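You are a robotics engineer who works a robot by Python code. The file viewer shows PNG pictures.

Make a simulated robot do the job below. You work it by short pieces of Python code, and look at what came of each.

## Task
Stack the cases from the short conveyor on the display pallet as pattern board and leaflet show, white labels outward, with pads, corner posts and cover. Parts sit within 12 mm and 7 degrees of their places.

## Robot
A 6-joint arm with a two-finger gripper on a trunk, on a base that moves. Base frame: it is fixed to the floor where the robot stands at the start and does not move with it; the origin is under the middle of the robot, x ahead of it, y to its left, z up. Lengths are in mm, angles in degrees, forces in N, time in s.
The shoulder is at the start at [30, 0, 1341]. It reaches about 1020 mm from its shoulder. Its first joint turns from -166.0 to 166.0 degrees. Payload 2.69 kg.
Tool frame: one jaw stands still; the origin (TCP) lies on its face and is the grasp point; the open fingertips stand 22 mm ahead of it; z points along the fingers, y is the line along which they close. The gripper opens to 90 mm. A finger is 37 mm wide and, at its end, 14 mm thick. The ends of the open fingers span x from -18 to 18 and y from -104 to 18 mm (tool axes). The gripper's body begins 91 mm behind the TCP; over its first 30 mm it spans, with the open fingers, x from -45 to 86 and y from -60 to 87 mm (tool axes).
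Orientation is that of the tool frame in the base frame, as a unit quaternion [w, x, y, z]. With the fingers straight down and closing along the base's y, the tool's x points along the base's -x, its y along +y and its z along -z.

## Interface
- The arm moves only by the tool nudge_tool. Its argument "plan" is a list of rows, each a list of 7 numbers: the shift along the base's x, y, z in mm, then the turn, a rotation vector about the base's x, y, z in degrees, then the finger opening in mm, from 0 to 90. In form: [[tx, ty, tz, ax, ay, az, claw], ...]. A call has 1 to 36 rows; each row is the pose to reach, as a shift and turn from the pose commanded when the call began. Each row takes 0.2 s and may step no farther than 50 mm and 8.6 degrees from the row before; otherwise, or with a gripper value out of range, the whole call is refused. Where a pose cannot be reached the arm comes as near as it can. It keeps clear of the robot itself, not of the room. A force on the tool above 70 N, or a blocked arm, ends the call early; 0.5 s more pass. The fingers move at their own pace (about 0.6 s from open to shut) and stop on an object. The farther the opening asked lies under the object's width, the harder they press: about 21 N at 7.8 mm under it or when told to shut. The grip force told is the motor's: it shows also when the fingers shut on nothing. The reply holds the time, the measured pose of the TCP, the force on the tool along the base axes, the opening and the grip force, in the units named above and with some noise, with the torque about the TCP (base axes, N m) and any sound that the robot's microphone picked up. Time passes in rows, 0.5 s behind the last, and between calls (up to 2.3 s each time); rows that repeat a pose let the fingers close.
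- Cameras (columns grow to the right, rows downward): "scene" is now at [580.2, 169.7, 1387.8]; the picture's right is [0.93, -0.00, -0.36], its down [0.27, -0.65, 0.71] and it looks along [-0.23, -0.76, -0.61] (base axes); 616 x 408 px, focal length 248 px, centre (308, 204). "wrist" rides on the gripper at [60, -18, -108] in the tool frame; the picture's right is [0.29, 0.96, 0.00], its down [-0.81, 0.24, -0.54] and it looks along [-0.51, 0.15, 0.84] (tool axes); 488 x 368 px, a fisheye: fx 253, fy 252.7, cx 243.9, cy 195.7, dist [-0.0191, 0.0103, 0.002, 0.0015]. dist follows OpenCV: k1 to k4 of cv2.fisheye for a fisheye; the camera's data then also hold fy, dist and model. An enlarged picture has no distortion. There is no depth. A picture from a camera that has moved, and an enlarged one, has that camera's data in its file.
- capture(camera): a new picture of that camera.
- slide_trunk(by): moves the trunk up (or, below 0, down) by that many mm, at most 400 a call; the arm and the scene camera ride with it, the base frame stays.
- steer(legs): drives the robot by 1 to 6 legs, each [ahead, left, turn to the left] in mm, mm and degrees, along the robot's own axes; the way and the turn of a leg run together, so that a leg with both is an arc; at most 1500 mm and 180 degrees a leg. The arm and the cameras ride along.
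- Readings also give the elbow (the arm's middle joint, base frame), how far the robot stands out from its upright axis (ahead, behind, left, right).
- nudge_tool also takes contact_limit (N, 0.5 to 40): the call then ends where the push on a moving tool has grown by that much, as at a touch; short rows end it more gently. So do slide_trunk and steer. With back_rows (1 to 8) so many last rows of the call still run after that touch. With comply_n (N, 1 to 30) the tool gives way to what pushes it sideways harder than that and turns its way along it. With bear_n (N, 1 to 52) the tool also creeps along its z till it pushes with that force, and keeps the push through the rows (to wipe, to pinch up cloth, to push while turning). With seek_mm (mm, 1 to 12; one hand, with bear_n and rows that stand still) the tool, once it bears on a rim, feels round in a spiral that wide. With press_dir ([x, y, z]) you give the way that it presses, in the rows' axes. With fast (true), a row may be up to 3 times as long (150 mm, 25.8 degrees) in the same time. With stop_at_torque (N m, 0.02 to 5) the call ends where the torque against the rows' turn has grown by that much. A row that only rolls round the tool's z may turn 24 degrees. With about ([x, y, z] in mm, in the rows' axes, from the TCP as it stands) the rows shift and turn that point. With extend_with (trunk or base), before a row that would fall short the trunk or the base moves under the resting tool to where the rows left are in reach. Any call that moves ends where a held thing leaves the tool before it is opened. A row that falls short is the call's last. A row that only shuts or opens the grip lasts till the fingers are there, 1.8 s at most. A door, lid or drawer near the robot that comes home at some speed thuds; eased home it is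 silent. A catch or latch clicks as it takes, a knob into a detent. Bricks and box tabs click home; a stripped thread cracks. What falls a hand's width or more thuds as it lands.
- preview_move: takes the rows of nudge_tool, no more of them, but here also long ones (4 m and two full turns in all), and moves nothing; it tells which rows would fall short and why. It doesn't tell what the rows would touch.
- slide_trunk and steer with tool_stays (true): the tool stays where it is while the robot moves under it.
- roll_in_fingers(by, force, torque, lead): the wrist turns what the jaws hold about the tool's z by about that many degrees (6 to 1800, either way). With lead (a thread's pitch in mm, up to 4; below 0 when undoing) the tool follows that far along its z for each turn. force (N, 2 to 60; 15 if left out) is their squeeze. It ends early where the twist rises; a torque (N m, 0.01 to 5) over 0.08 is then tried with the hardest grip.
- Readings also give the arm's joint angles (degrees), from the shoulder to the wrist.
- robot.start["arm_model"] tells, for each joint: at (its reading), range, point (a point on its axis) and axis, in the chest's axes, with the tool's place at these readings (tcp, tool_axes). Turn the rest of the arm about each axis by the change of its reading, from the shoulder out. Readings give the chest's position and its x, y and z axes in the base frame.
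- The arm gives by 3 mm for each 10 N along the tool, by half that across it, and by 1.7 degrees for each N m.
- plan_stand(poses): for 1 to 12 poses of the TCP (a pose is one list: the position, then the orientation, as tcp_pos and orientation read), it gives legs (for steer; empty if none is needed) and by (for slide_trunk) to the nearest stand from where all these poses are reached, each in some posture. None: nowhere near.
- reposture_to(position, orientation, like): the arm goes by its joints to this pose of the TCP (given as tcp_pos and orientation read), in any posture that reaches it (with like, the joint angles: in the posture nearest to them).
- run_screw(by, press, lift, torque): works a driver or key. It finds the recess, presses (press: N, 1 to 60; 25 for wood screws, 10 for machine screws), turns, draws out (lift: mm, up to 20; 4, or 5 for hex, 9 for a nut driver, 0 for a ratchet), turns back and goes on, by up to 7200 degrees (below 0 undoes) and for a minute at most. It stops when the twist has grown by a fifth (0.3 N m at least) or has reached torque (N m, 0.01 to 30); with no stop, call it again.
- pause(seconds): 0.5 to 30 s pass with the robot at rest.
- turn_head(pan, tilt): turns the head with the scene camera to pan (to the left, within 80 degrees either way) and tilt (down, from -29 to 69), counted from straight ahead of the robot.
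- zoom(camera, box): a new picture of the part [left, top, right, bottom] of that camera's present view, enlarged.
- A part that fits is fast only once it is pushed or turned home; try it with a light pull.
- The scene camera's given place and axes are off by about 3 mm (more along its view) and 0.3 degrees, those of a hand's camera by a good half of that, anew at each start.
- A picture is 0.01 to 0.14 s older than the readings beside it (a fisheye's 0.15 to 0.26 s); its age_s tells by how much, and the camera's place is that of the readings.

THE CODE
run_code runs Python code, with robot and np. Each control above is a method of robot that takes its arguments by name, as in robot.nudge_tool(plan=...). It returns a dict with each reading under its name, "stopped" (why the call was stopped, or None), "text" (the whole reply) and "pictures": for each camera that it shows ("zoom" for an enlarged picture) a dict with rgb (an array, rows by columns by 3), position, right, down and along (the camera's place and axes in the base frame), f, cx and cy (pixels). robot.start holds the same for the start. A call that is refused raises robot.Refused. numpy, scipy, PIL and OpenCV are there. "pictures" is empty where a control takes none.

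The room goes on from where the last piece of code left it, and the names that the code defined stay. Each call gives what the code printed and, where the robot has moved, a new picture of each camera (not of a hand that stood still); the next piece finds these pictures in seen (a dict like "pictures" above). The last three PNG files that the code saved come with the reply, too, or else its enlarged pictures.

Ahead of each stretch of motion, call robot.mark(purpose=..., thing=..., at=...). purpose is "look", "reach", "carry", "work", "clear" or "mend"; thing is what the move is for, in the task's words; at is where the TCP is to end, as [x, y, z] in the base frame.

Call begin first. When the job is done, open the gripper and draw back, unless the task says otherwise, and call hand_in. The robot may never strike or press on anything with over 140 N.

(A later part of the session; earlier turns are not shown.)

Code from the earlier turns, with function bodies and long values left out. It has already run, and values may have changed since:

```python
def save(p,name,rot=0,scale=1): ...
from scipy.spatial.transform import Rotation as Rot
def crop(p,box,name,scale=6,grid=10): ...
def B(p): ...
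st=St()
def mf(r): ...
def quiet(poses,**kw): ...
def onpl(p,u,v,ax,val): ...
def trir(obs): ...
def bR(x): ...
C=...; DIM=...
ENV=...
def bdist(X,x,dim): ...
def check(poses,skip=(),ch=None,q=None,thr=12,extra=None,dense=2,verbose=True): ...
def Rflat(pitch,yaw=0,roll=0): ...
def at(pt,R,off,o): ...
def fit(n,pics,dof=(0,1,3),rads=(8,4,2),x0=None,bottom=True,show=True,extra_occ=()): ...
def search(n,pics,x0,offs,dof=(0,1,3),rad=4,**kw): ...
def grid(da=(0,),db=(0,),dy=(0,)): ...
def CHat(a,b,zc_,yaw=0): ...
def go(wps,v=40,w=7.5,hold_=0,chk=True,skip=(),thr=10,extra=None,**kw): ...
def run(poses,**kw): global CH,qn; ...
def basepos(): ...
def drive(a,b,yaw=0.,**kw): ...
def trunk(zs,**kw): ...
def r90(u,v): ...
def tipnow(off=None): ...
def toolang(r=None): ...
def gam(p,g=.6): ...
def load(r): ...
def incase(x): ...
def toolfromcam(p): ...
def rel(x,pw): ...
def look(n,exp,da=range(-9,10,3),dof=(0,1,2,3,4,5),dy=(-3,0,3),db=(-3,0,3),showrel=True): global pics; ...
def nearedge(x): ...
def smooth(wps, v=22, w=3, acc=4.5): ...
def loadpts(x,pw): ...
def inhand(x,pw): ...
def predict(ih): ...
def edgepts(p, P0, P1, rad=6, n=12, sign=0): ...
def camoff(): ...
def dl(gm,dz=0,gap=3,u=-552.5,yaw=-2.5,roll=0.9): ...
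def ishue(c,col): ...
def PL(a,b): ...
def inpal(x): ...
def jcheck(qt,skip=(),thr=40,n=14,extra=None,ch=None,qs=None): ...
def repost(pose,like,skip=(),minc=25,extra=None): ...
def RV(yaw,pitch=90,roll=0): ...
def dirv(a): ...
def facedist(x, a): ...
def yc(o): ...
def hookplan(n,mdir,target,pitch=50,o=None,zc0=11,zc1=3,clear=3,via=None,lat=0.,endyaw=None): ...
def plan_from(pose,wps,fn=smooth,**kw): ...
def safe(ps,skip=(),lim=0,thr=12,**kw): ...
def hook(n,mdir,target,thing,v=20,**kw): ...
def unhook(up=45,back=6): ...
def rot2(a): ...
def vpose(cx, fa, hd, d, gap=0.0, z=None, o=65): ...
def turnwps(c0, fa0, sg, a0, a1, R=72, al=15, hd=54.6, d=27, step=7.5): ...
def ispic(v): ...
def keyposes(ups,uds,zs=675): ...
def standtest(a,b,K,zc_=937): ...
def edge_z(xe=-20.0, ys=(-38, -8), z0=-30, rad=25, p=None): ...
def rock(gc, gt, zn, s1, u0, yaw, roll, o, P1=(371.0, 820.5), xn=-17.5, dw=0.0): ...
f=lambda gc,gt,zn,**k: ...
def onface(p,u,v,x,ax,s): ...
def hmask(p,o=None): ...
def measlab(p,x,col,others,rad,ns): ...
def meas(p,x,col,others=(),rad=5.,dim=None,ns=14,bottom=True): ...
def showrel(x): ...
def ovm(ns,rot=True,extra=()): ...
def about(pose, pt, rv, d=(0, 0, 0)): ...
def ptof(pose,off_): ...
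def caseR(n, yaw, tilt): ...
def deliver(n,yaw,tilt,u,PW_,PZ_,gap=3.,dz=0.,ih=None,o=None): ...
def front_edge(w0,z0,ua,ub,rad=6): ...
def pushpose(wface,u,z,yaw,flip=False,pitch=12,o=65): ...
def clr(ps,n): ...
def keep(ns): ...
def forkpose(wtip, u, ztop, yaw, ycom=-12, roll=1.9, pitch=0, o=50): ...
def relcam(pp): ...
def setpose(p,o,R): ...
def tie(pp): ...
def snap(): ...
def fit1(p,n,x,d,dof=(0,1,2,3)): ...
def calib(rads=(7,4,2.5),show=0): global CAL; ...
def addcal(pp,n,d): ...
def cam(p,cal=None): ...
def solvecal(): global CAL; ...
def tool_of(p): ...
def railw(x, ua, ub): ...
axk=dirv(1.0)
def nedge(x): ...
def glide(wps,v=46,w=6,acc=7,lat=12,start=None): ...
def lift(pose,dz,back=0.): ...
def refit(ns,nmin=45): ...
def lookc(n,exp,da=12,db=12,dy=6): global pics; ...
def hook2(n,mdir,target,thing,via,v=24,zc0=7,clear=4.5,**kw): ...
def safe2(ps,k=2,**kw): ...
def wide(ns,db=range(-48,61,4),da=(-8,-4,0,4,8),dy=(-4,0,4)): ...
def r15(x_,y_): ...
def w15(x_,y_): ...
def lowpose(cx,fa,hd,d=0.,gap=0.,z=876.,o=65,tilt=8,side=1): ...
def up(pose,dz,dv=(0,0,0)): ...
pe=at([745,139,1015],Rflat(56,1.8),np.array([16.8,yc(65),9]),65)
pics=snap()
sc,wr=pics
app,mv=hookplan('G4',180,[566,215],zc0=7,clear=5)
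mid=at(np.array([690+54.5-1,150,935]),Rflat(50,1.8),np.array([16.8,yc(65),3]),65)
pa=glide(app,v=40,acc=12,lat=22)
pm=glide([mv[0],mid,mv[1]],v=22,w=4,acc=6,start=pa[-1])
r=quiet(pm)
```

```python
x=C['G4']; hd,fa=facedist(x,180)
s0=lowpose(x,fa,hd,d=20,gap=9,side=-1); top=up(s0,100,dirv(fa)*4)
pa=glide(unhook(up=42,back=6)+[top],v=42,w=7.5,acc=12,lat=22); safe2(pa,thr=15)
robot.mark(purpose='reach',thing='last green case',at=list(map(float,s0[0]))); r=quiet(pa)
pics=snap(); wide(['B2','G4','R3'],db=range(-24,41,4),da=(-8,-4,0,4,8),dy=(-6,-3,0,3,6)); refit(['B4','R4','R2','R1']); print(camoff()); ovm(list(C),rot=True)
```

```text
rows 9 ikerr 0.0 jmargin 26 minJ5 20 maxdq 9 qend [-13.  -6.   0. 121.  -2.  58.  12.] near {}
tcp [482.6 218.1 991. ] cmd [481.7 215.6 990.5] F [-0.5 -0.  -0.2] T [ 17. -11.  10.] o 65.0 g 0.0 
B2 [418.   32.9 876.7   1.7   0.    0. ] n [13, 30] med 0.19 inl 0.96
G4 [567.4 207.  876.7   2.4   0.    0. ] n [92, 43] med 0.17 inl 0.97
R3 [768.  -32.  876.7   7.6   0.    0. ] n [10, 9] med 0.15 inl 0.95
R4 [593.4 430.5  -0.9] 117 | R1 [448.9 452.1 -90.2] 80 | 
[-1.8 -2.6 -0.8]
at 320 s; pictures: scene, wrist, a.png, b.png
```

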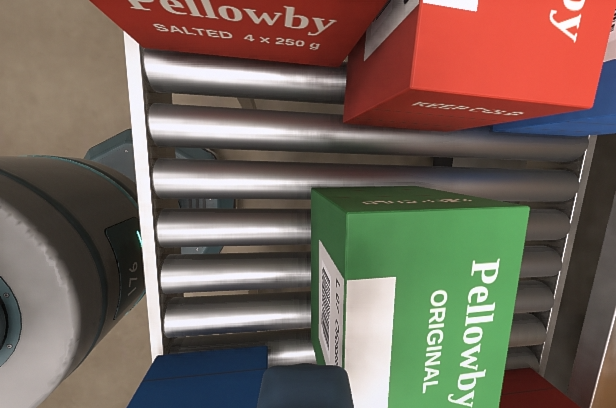

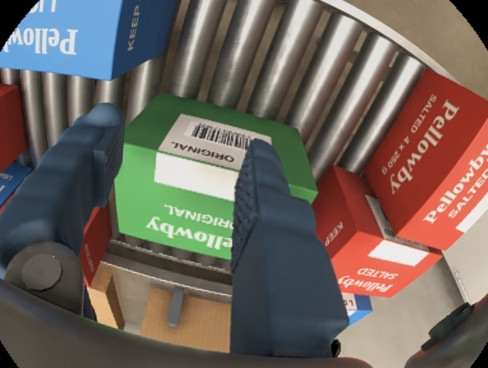

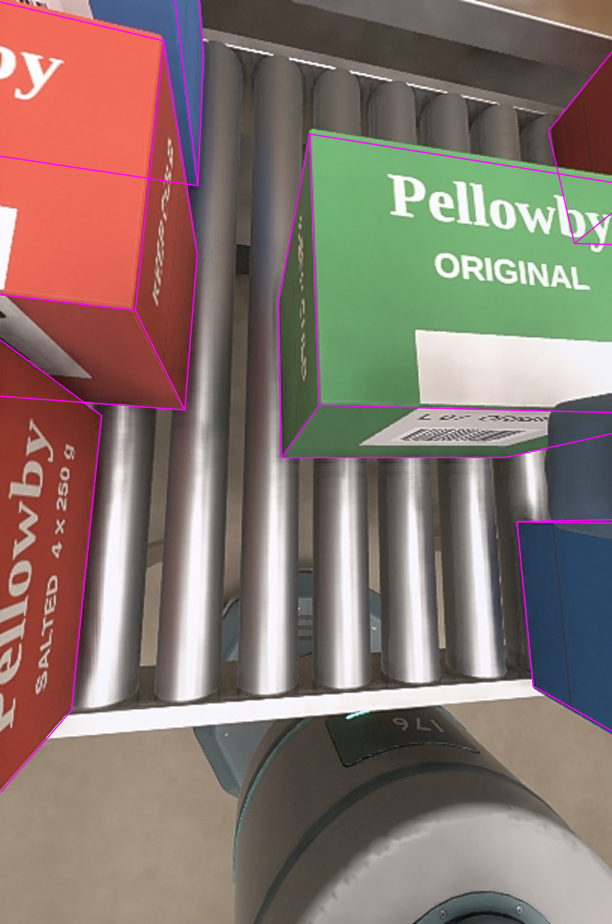

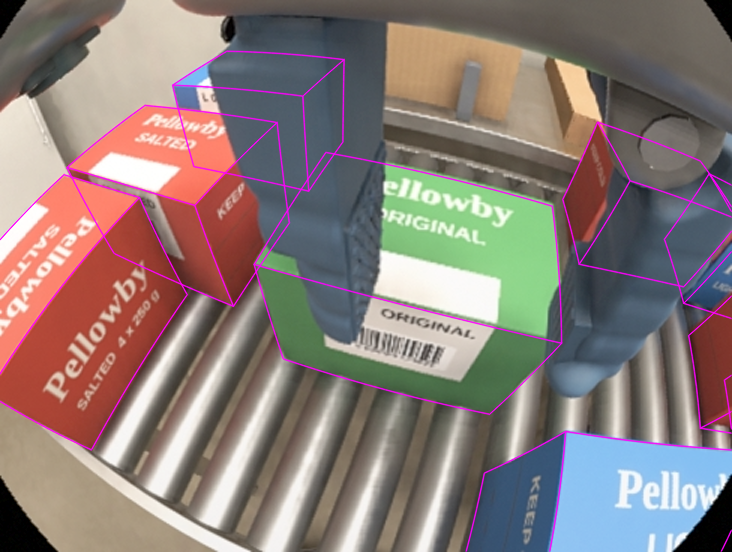

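```python
OFF=np.array([-1.5,-1.5,0.]); x=C['G4'].copy(); hd,fa=facedist(x,180); th0=x[3]
P0=x[:2]+rot2(th0)@np.array([54.5,82.25]); print(P0)
def g4c(th,P): return np.array(P)-rot2(th)@np.array([54.5,82.25])
s0=lowpose(x,fa,hd,d=20,gap=7,side=-1)
pa=glide([up(s0,50,dirv(fa)*3),s0],v=35,acc=12)
wp=[lowpose(x,fa,hd,d=20,side=-1)]+[lowpose(g4c(th,[P0[0]+1,P0[1]+(346-P0[1])*min(1,(th-th0)/30)]),180+th,hd,d=20,side=-1) for th in(10,18,26,35)]
pm=glide(wp,v=18,w=5,acc=5,start=pa[-1])
safe(pa,thr=15); safe(pa+pm,skip=('G4',),thr=15)
r=quiet(pa); assert np.linalg.norm(r['force'])<4
robot.mark(purpose='work',thing='turn the green case so its label faces right',at=list(map(float,pm[-1][0]))); r=quiet(pm)
e_=g4c(35,[P0[0],346]); print(e_)
pics=snap(); x=search('G4',pics,np.r_[e_,876.7,35,0,0],grid(range(-16,17,4),range(-32,17,4),range(-15,7,3))); print(x[:2]+rot2(x[3])@np.array([54.5,82.25])); ovm(list(C),rot=True)
```

```text
[618.4 291.4]
rows 6 ikerr 0.0 jmargin 17 minJ5 41 maxdq 5 qend [-13.   1.   0. 130.  -2.  41.  14.] near {'G4': (5.6, 'fix', 5)}
rows 17 ikerr 0.0 jmargin 17 minJ5 41 maxdq 6 qend [ -9.  10.   0. 119.   5.  44. -29.] near {}
tcp [485.6 216.4 890.7] cmd [485.6 215.1 890.5] F [-0.1  0.3  0.6] T [-36. -36.   0.] o 65.0 g 0.1 
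tcp [554.7 215.8 890.8] cmd [553.3 214.8 890.5] F [-2.4 -0.1 -0.1] T [ -33.  -50. -130.] o 65.0 g 0.1 
[621.  247.4]
G4 [624.2 243.6 876.7  34.4   0.    0. ] n [41, 27] med 0.33 inl 0.93
[622.7 342.3]
at 324 s; pictures: scene, wrist, a.png, b.png
```

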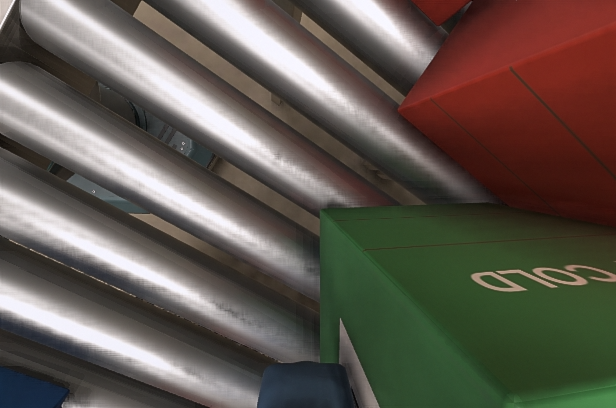

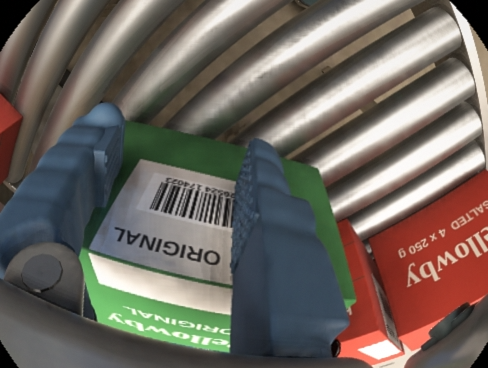

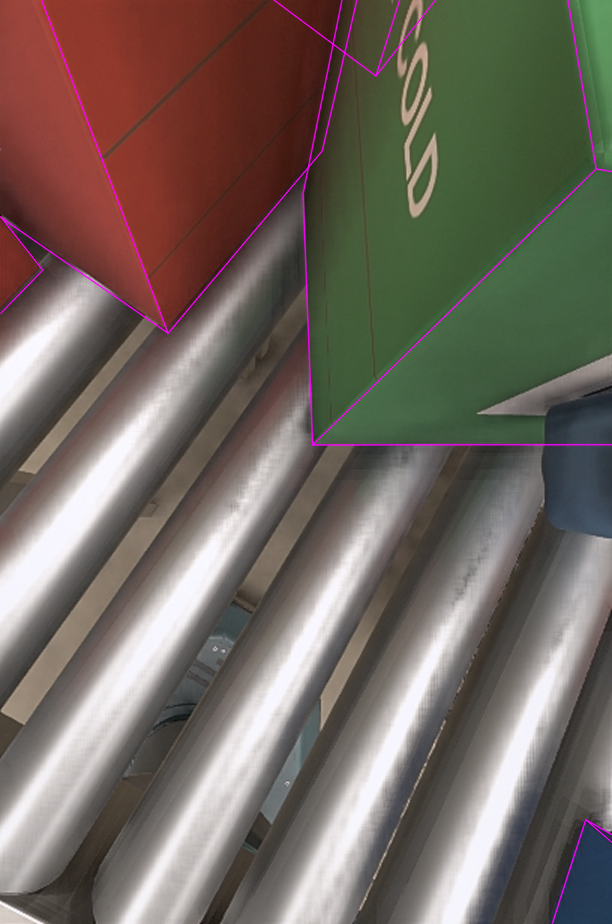

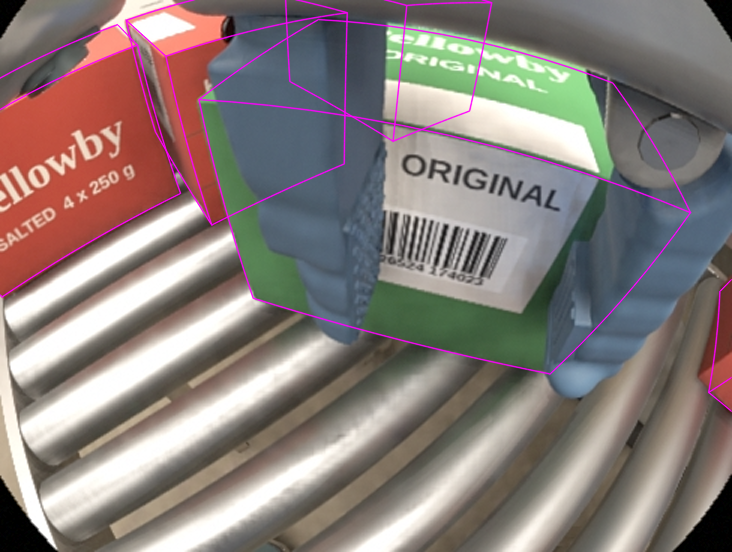

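```python
wp=[lowpose(g4c(th,[621,343+2.5*min(1,(th-35)/15)]),180+th,hd,d=20,side=-1) for th in(42,50,58,66,74,82,88)]
pm=glide(wp,v=18,w=5,acc=5); safe2(pm,skip=('G4',),thr=15)
r=quiet(pm)
e_=g4c(88,[621,346]); print(e_)
pics=snap(); x=search('G4',pics,np.r_[e_,876.7,88,0,0],grid(range(-40,17,4),range(-8,9,4),range(-9,7,3))); print(x[:2]+rot2(x[3])@np.array([54.5,82.25])); ovm(list(C),rot=False)
```

```text
rows 13 ikerr 0.0 jmargin 30 minJ5 45 maxdq 6 qend [ -5.  29.   0.  90.   9.  60. -87.] near {}
tcp [684.8 215.7 892. ] cmd [684.2 214.3 890.5] F [ 0.1 -0.4  1.3] T [ 11. -19.   0.] o 65.0 g 0.0 
[701.3 288.7]
G4 [680.6 291.2 876.7  89.6   0.    0. ] n [58, 36] med 0.23 inl 0.98
[598.7 346.2]
at 329 s; pictures: scene, wrist, a.png, b.png
```

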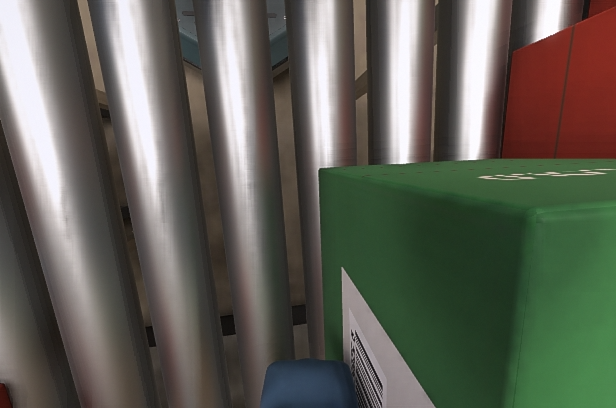

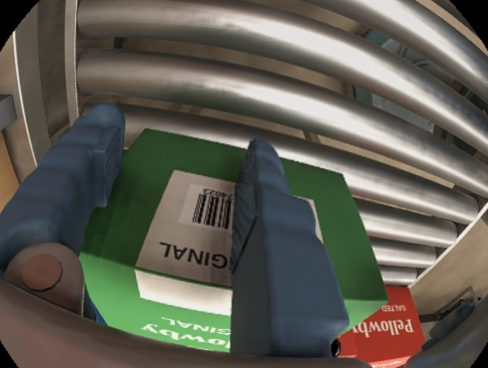

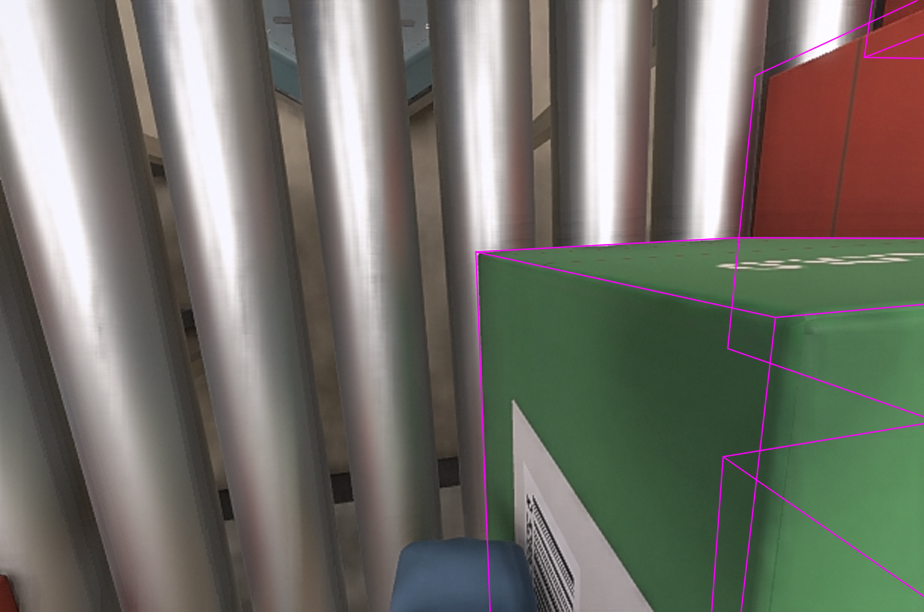

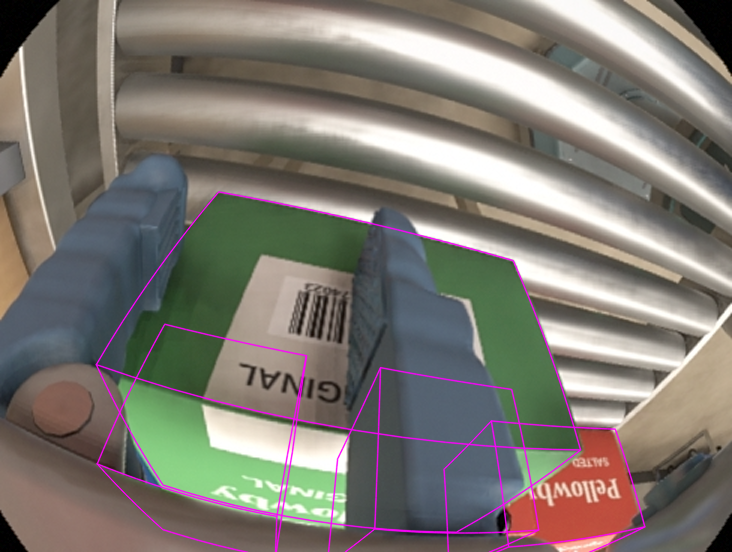

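```python
print([onpl(pics[0],xx,30,2,799).round(1) for xx in (140,240,321,395,467)])
OFF=np.array([-0.5,-0.5,0.]); cur=(st.p,st.R,st.o)
app,mv=hookplan('G4',180,[395,281],via=[up(cur,20,[0,-10,0]),up(cur,92,[5,-10,0])],zc0=7,clear=5)
pa=glide(app,v=42,w=7.5,acc=13,lat=22); pm=glide(mv,v=26,w=4,acc=6,start=pa[-1])
safe2(pa,thr=12); safe2(pa+pm,skip=('G4',),thr=12)
robot.mark(purpose='reach',thing='last green case',at=list(map(float,pa[-1][0]))); r=quiet(pa); assert np.linalg.norm(r['force'])<7
robot.mark(purpose='work',thing='slide the last green case to the rail',at=list(map(float,pm[-1][0]))); r=quiet(pm)
x=lookc('G4',[397,281,90],db=20); ovm(list(C),rot=True); print(camoff())
```

```text
[array([521.1, 149. , 799. ]), array([520.4, 200.9, 799. ]), array([519.9, 247. , 799. ]), array([519.3, 292.8, 799. ]), array([518.7, 341.2, 799. ])]
rows 23 ikerr 0.0 jmargin 43 minJ5 23 maxdq 15 qend [-19.  24.   0.  97. -30.  23.  42.] near {'G4': (4.6, 'fix', 22)}
rows 39 ikerr 0.0 jmargin 7 minJ5 20 maxdq 15 qend [-37. -10.   0. 140. -57.  26.  83.] near {}
tcp [777.9 319.1 952.5] cmd [775.6 318.2 951.2] F [0.3 0.5 0.1] T [19. 11. 10.] o 55.1 g 0.0 
tcp [488.5 309.8 952.4] cmd [484.9 308.6 948.1] F [6.9 0.1 5.6] T [ 98. -88. 100.] o 55.1 g 0.2 
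G4 [398.8 277.7 876.7  90.4   0.    0. ] n [14, 19] med 0.2 inl 0.97
[-3.  -1.  -4.7]
at 338 s; pictures: scene, wrist, a.png, b.png
```

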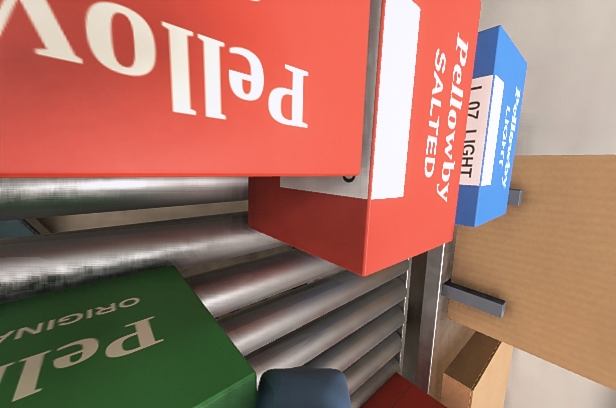

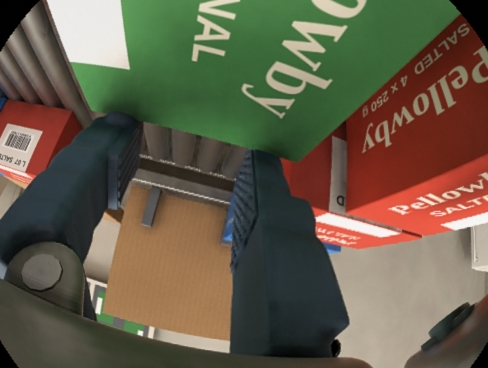

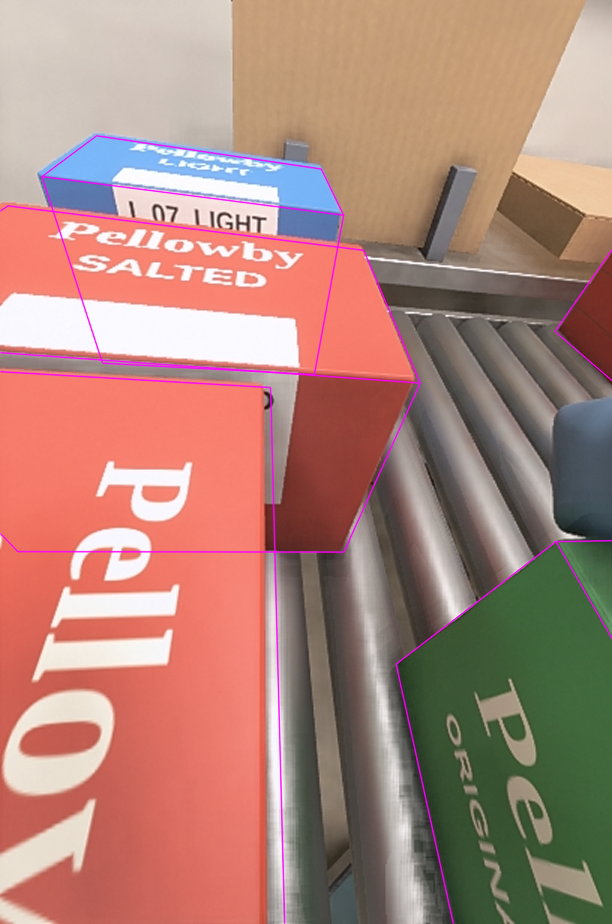

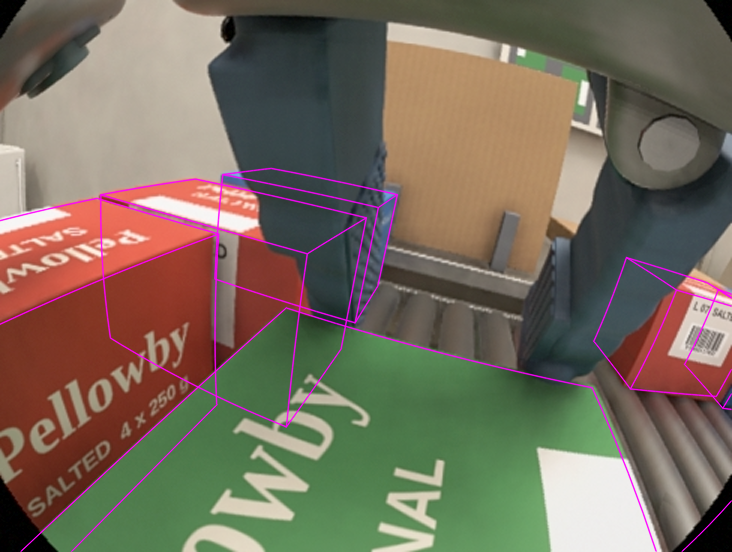

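```python
pm=glide([(st.p+B([-24,16,0]),st.R,st.o)],v=12,acc=4); safe(pm,skip=('G4',))
r=quiet(pm); x=lookc('G4',[375,292,90]); print(camoff())
assert x[0]>371
pb=glide(unhook(up=60,back=8),v=35,acc=10); robot.mark(purpose='clear',thing='last green case',at=list(map(float,pb[-1][0]))); r=quiet(pb)
pics=snap(); fit('G4',pics,rads=(6,3,2)); refit(['B2','R4','R1','R3','B4'],nmin=30); ovm(list(C),rot=True)
K=keyposes([292],[(-581,380)])
for a,b in [(-375,-200),(-340,-200),(-330,-170),(-300,-180)]: standtest(a,b,K)
```

```text
rows 6 ikerr 0.0 jmargin 6 minJ5 26 maxdq 2 qend [-43. -11.   0. 141. -58.  30.  88.] near {}
tcp [463.5 326.  948.9] cmd [460.9 324.6 948.1] F [ 6.5 -0.4  8.4] T [-61. -20. 150.] o 55.1 g 0.0 
G4 [375.6 287.6 876.7  92.2   0.    0. ] n [18, 12] med 0.16 inl 1.0
[-3.5 -1.1 -3.1]
tcp [ 470.8  326.5 1009.5] cmd [ 468.9  324.9 1008.1] F [ 0.2 -0.4 -0.3] T [  3. -14. -10.] o 55.1 g 0.1 
G4 [377.7 285.7 876.7  94.3   0.    0. ] n [32, 11] med 0.36 inl 0.89
R4 [595.6 431.2  -1.9] 80 | R1 [450.3 454.2 -90.6] 46 | R3 [765.4 -33.5   4.2] 73 | B4 [756.7 433.4  -0.1] 81 | 
(-375, -200) in292:44/J5/-71/e79 pk292:31/J5/-84/e51 dl-581:22/J5/-93/e61 dl0-581:40/J1/-72/e79 rt-581:34/J5/-81/e94 ps-581:57/J5/-58/e89
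(-340, -200) in292:41/J5/-74/e84 pk292:27/J5/-88/e60 dl-581:17/J5/-98/e69 dl0-581:39/J5/-76/e85 rt-581:31/J5/-84/e99 ps-581:52/J3/-61/e95
(-330, -170) in292:40/J5/-75/e91 pk292:23/J5/-92/e69 dl-581:18/J5/-97/e66 dl0-581:40/J5/-75/e83 rt-581:32/J5/-83/e96 ps-581:54/J5/-61/e93
(-300, -180) in292:38/J5/-77/e92 pk292:21/J5/-94/e72 dl-581:14/J5/-101/e73 dl0-581:37/J5/-78/e89 rt-581:29/J5/-86/e101 ps-581:48/J3/-63/e99
at 341 s; pictures: scene, wrist, a.png, b.png
```

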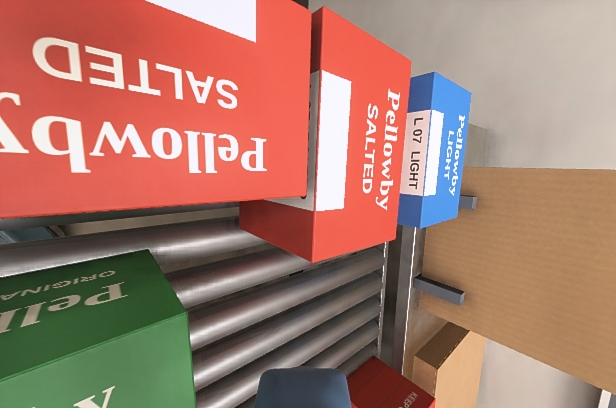

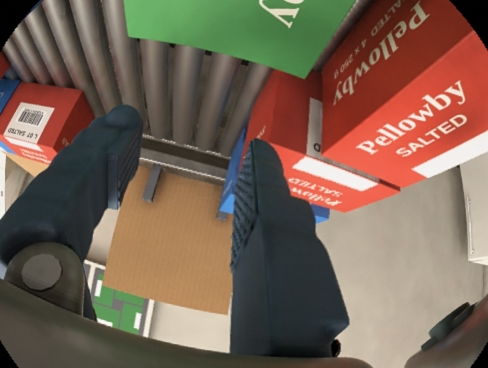

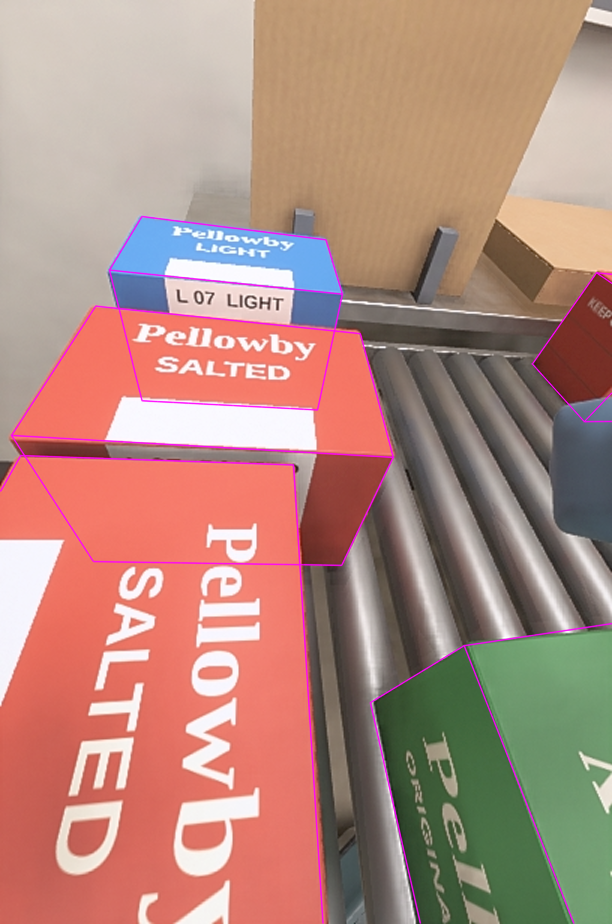

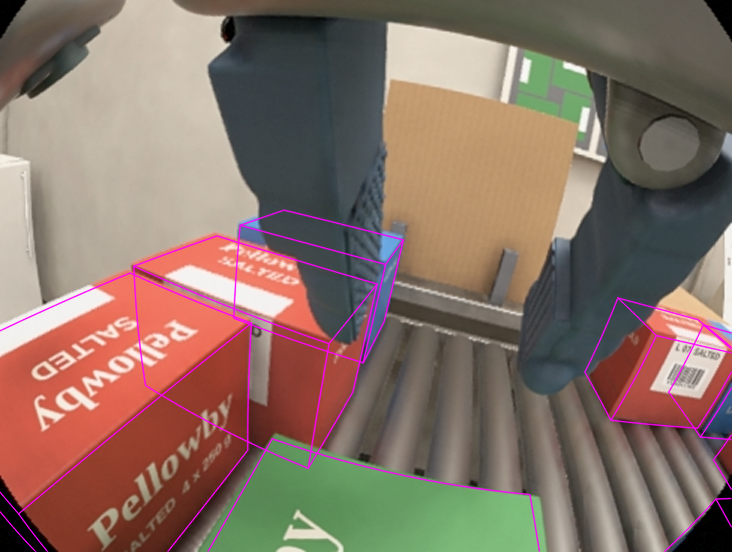

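```python
OFF=np.array([2.,1.,0.5]); x=C['G4']
pre=forkpose(252,x[1],808,x[3]-90+3,ycom=-12,roll=2.0)
robot.mark(purpose='reach',thing='last green case',at=list(map(float,pre[0])))
r=drive(-350,-190)
r=repost(pre,np.array([-45,55,0,110,45,-75,-10.]),minc=20)
pics=snap(); x=search('G4',pics,C['G4'],grid(range(-6,7,3),(-3,0,3),(-3,0,3)),dof=(0,1,2,3)); showrel(x); print(toolang(),railw(x,x[1]-150,x[1]+150)); ovm(['G4','R1'],extra=[ENV['conv']])
```

```text
base [-348.5 -188.5   -0.5] tcp [  44.     2.7 1007.9] F [-0.3 -0.4  0. ] 
repost to [-55.  58.   0.  99.  50. -75. -15.] {'G4': 30}
tcp [230.2 292.3 791.4] [-55.5, 57.1, 0.0, 100.3, 49.8, -74.9, -15.1] 
G4 [376.2 288.  879.3  91.8   0.    0. ] n [65, 20] med 0.14 inl 1.0
  near edge at mov [-31.9  58. ] at fix [-29.6  64.8] centre [-88.9 -19.4 144.6] camoff [0.7 0.2 0.5]
[7.5 0.2 2. ] (356.69167457800324, 15)
at 348 s; pictures: scene, wrist, a.png, b.png
```

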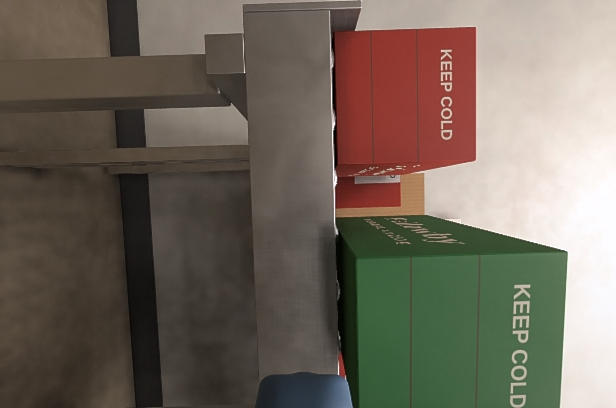

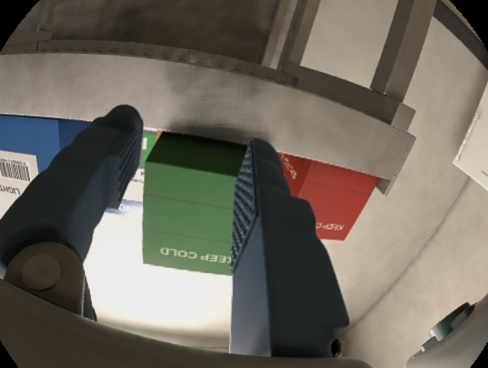

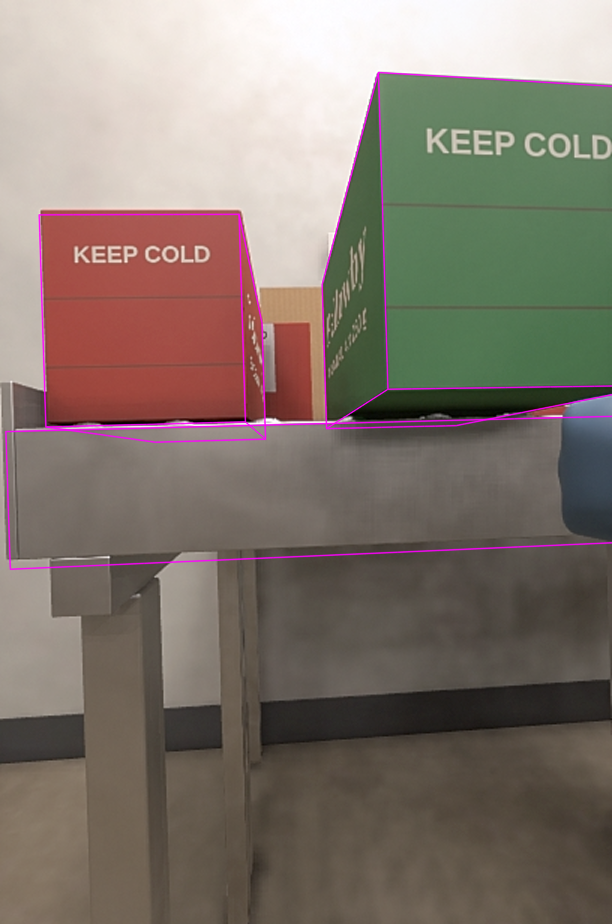

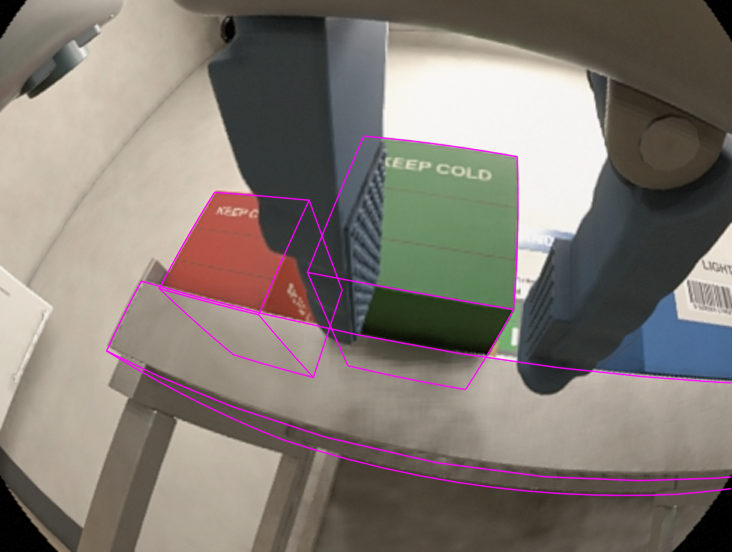

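```python
def fk_in(n,wtip=350.,ycom=-15,roll=2.0,drag=33,liftz=7.5,thing='green case'):
    global OFF,pics,axk
    x=C[n]; OFF=camoff(); zb=x[2]-DIM[2]/2; y0=(x[3]+45)%90-45; axk=dirv(y0); u_=x[1]+(wtip+30-x[0])*np.tan(np.radians(y0))
    p1=forkpose(wtip,u_,zb-7,y0+2.8,ycom=ycom,roll=roll); p2=up(p1,7+liftz,-axk*.5); p3=up(p2,0,-axk*drag)
    pa=glide([p1],v=30,acc=8); pb=smooth([p2],v=7,acc=5) if 0 else plan_from(pa[-1],[p2],v=7,acc=5); pc=plan_from(pb[-1],[p3],v=8,acc=3)
    robot.mark(purpose='reach',thing=thing+' at the rail',at=list(map(float,p1[0]))); r=quiet(pa)
    if np.linalg.norm(r['force'])>4: raise RuntimeError('touch')
    robot.mark(purpose='carry',thing=thing,at=list(map(float,p3[0]))); r=quiet(pb+[pb[-1]]+pc); print(load(r),toolang())
    Rc=caseR(n,x[3],-3); x0=np.r_[x[:3]-axk*(drag*.8-3)+[0,0,4],Rot.from_matrix(Rc).as_euler('ZYX',degrees=True)]
    pics=snap(); x=search(n,pics,x0,grid(range(-9,10,3),(-3,0,3),(-6,-3,0,3,6)),dof=(0,1,2,3,4,5)); showrel(x); return x
x=fk_in('G4'); ovm(['G4'])
```

```text
tcp [326.9 300.  797.3] cmd [326.8 298.9 797.8] F [ 0.  -0.1 -0.3] T [31. -8. 30.] o 50.0 g 0.1 
tcp [293.6 296.9 812. ] cmd [293.3 297.8 812.3] F [ 0.5 -0.7 -7.9] T [113. 118.   0.] o 50.0 g 0.1 
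Fz -7.9 y -14 z 15 [4.7 0.5 2.1]
G4 [355.  284.3 884.6  86.4   0.7   3.2] n [49, 13] med 0.12 inl 1.0
  near edge at mov [-21.6 -31.4] at fix [-18.6 -22.2] centre [-73.8 -15.8  60.1] camoff [0.3 0.1 0.4]
at 353 s; pictures: scene, wrist, a.png, b.png
```

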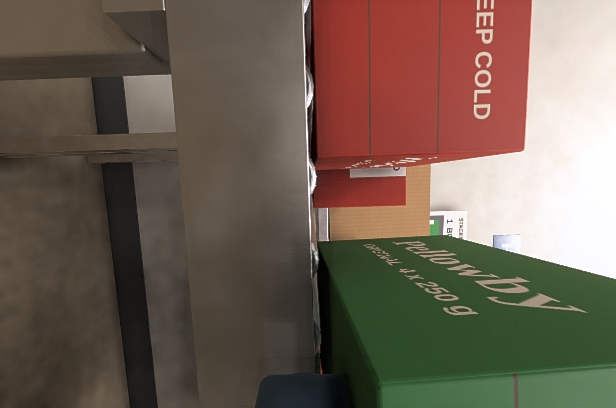

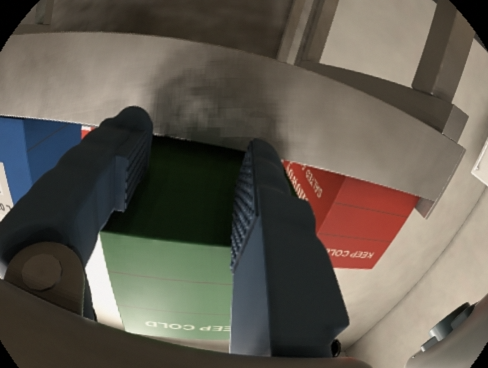

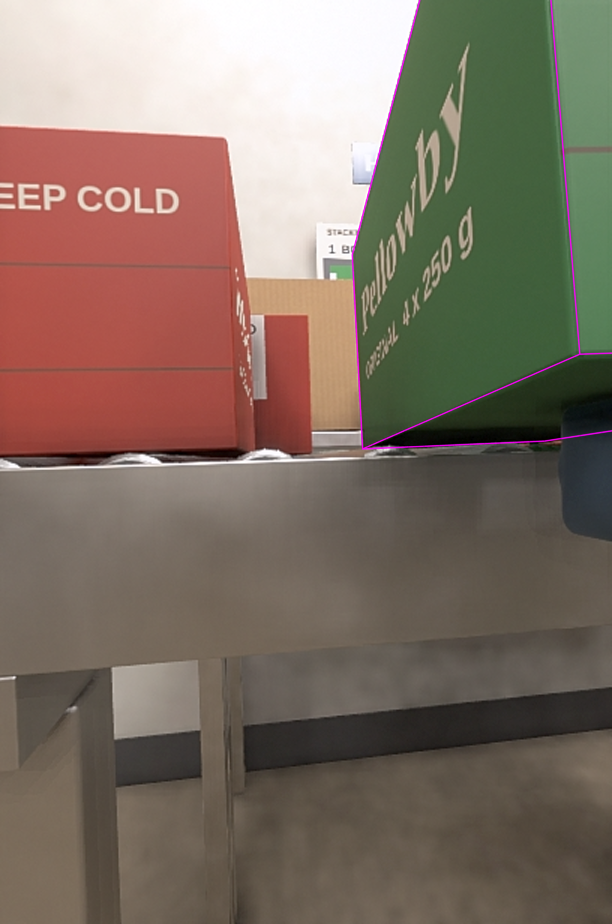

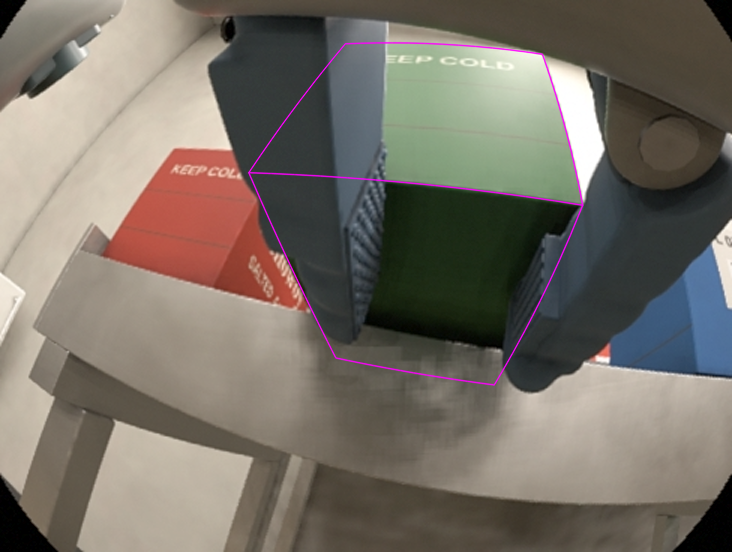

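```python
def cfit(n,yaw,tilt,c,da=9):
    global pics
    x0=np.r_[c,Rot.from_matrix(caseR(n,yaw,tilt)).as_euler('ZYX',degrees=True)]
    pics=snap(); x=search(n,pics,x0,grid(range(-da,da+1,3),(-3,0,3),(-6,-3,0,3,6)),dof=(0,1,2,3,4,5)); showrel(x); return x
def tiltof(x): return -np.degrees(np.arcsin(bR(x)[0,2]))
def fk_drag(n,d,droll=0.):
    x=C[n]; cur=(st.p,st.R,st.o); w0=about(cur,ptof(cur,[-15.4,7,18]),axk*droll); pc=smooth([w0,up(w0,0,-axk*d)],v=6,w=1.5,acc=3)
    r=quiet(pc); print(load(r)); return cfit(n,x[3],-3,x[:3]-axk*d*.8)
def fk_rock(n,zt,roll=2.0,tilt=10.,dyaw=0.,side=0.):
    # lower the near edge so the case rocks back, then slide the fork in till the edge is at tool z=zt
    x=C[n]; hd=facedist(x,180)[0]; cw=x[0]+58*np.sin(np.radians(tiltof(x))); assert cw<359
    e=nedge(x)(7); cur=(st.p,st.R,st.o); Nw=ptof(cur,[-15.4,7,e[2]]); ta=toolang(); s1=367.5-(Nw[0]-camoff()[0])
    dz0=Nw[2]-(821+camoff()[2]); dz1=s1*np.sin(np.radians(tilt-1.5)); adv=e[2]-zt
    w1=about(cur,Nw,axk*(roll-ta[2]),[0,0,-dz0-1]); N1=Nw+[0,0,-dz0-1]; w2=about(w1,N1,[0,-3,dyaw],[.6,0,-dz1*.8])
    w3=about(w2,N1+[0,0,-dz1*.8],[0,-2,0],dirv(ta[0]+dyaw-3)*adv+dirv(90)*side+[0,0,-dz1*.2+adv*.07])
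    lead=max(ptof(w3,[15,7,24.5])[0],ptof(w3,[16,-57,21.2])[0]); print('adv',round(adv,1),'lead',round(lead,1)); assert lead<351.5
    pa=smooth([w1,w2],v=7,w=2,acc=4); pb=plan_from(pa[-1],[w3],v=8,acc=4); r=quiet(pa+pb); print(load(r),toolang())
    g=np.radians(tilt); d=367.5-cw
    return cfit(n,x[3],tilt,[367.5-d*np.cos(g)-58*np.sin(g),x[1],821+58*np.cos(g)-d*np.sin(g)])
x=fk_drag('G4',13,1.0)
x=fk_rock('G4',-50); ovm(['G4'])
```

```text
tcp [281.2 298.8 810.7] cmd [280.3 297.7 812.1] F [ 1.7 -0.4 -7.4] T [-79. 171.  10.] o 50.0 g 0.1 
Fz -7.4 y 11 z 23
G4 [344.3 286.3 883.7  89.8  -0.1   3. ] n [43, 11] med 0.08 inl 1.0
  near edge at mov [-21.2 -25.7] at fix [-18.3 -20.2] centre [-73.5 -13.9  63.1] camoff [ 0.6 -0.6  1. ]
adv 29.8 lead 339.2
tcp [311.  299.2 793.7] cmd [312.  298.4 793.2] F [-4.7  1.8 -2. ] T [ -15. -169.  -20.] o 50.0 g 0.0 
Fz -2.0 y 7 z -85 [ 4.5 -5.1  1.7]
G4 [324.7 290.3 874.   88.1  -0.1 -10.4] n [28, 5] med 0.08 inl 1.0
  near edge at mov [-15.5 -60.7] at fix [-13.  -53.5] centre [-79.   -6.5  21.8] camoff [ 2.5  0.4 -0.3]
at 356 s; pictures: scene, wrist, a.png, b.png
```

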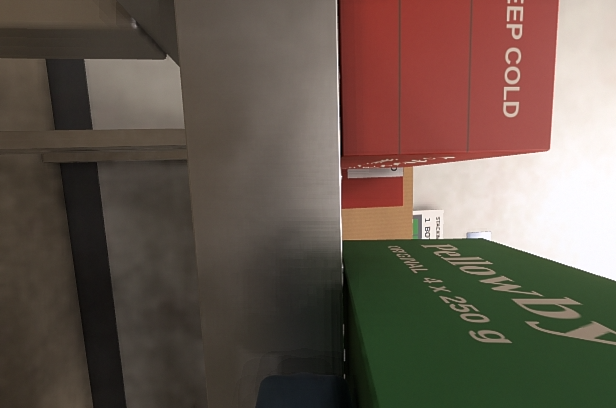

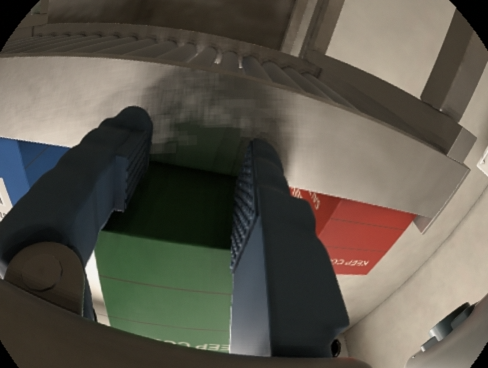

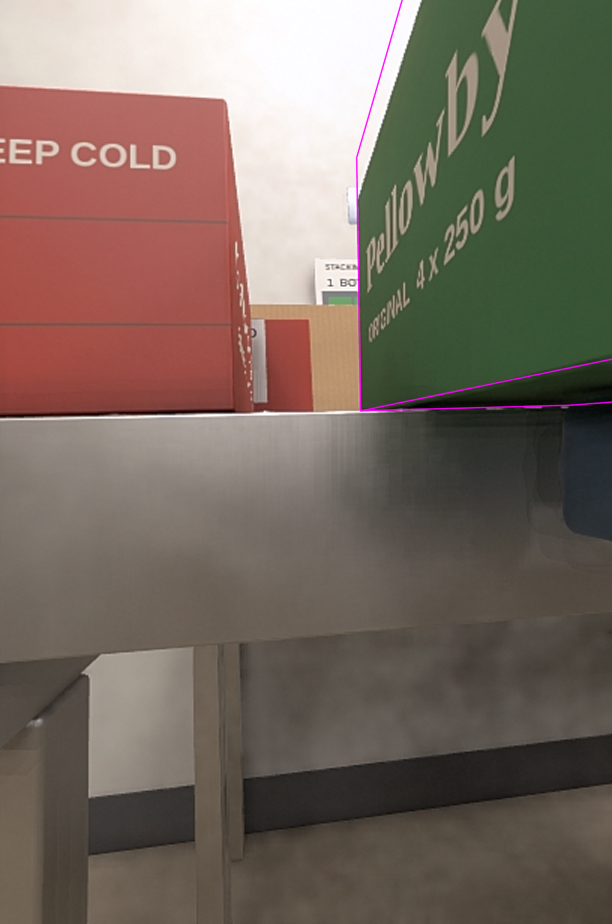

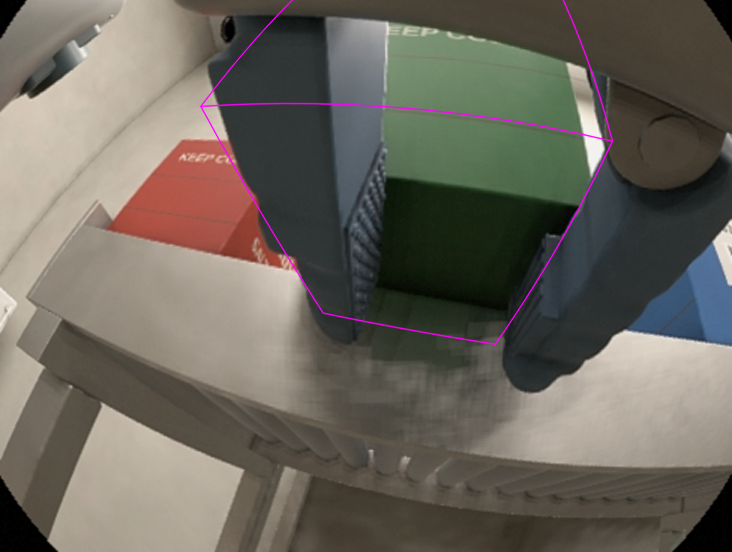

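```python
print(edge_z(xe=-16,z0=-35))
x0=np.r_[352,288,877,Rot.from_matrix(caseR('G4',88,10)).as_euler('ZYX',degrees=True)]
x=search('G4',pics,x0,grid(range(-9,10,3),(-3,0,3),(-6,-3,0,3,6)),dof=(0,1,2,3,4,5)); showrel(x); print(tiltof(x)); ovm(['G4'])
z=robot.zoom(camera='wrist',box=[210,120,370,368])['pictures']['zoom']; save(gam(z,0.55),'c.png',scale=1.5)
```

```text
[-33.5, -29.5]
G4 [350.8 284.  877.8  87.8  -0.4  -9.9] n [25, 14] med 0.05 inl 0.98
  near edge at mov [-17.4 -35. ] at fix [-15.2 -27.4] centre [-80.8 -14.7  47.5] camoff [ 2.5  0.4 -0.3]
9.917661745232817
at 356 s; pictures: a.png, b.png, c.png
```

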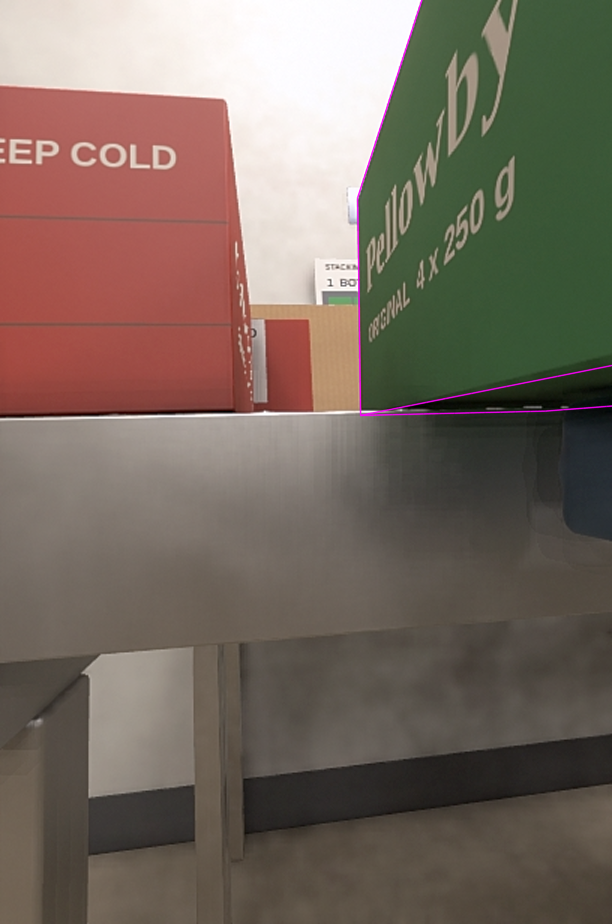

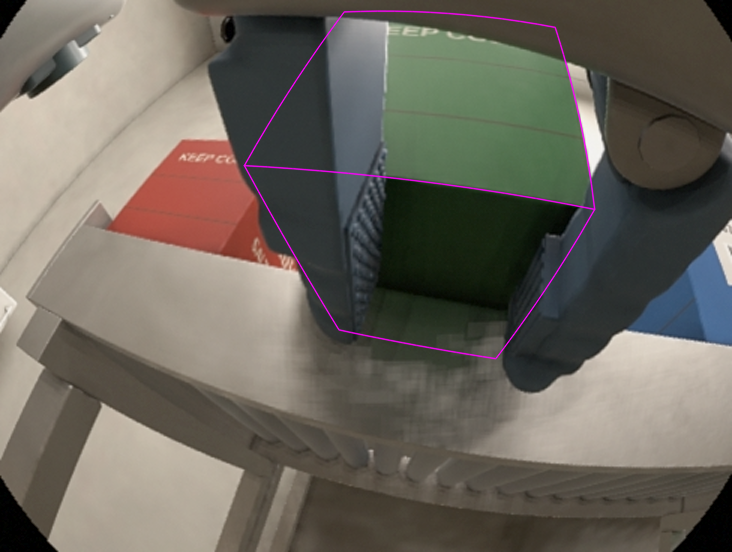

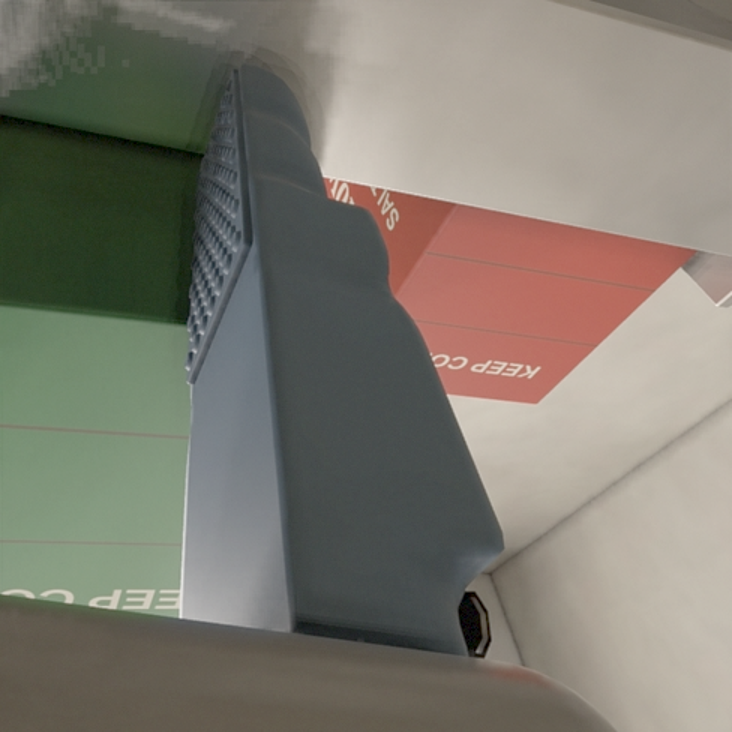

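```python
cur=(st.p,st.R,st.o); N0=ptof(cur,[-15.4,7,-27.4]); co=camoff()
w1=about(cur,N0,[0,-7,0],[-1.5,0,0]); tz=ptof(w1,[-15.4,7,22.5])[2]-co[2]; w2=up(w1,819.7-tz)
lead=max(ptof(w2,[15,7,24.5])[0],ptof(w2,[16,-57,21.2])[0]); w3=up(w2,0,dirv(1)*(351-lead)); print(tz,lead)
robot.mark(purpose='mend',thing='get the case edge past the step on the finger',at=list(map(float,w3[0])))
r=quiet(smooth([w1,w2],v=4,w=2.5,acc=3)+[w2]); print(load(r))
assert mf(r)[2]>-5
r=quiet(smooth([w3],v=5,acc=3)); print(load(r))
x=cfit('G4',88,2.5,[359,284,879]); print(tiltof(x))
```

```text
817.0507115368928 340.8385972486179
tcp [312.5 298.5 799.4] cmd [311.9 298.4 799.5] F [-0.4  1.  -3.4] T [-44.   5.  20.] o 50.0 g 0.1 
Fz -3.4 y 13 z 1
tcp [321.3 299.3 800.6] cmd [322.1 298.6 799.5] F [-2.2  0.6 -1. ] T [-39.  50.  20.] o 50.0 g 0.0 
Fz -1.0 y 0 z 0
G4 [360.8 283.7 880.9  84.9  -0.4  -1.9] n [30, 15] med 0.23 inl 1.0
  near edge at mov [-29.9 -44. ] at fix [-26.6 -33.2] centre [-70.5 -16.5  55.1] camoff [ 1.9  0.  -1.3]
1.9197930419724905
at 359 s; pictures: scene, wrist
```

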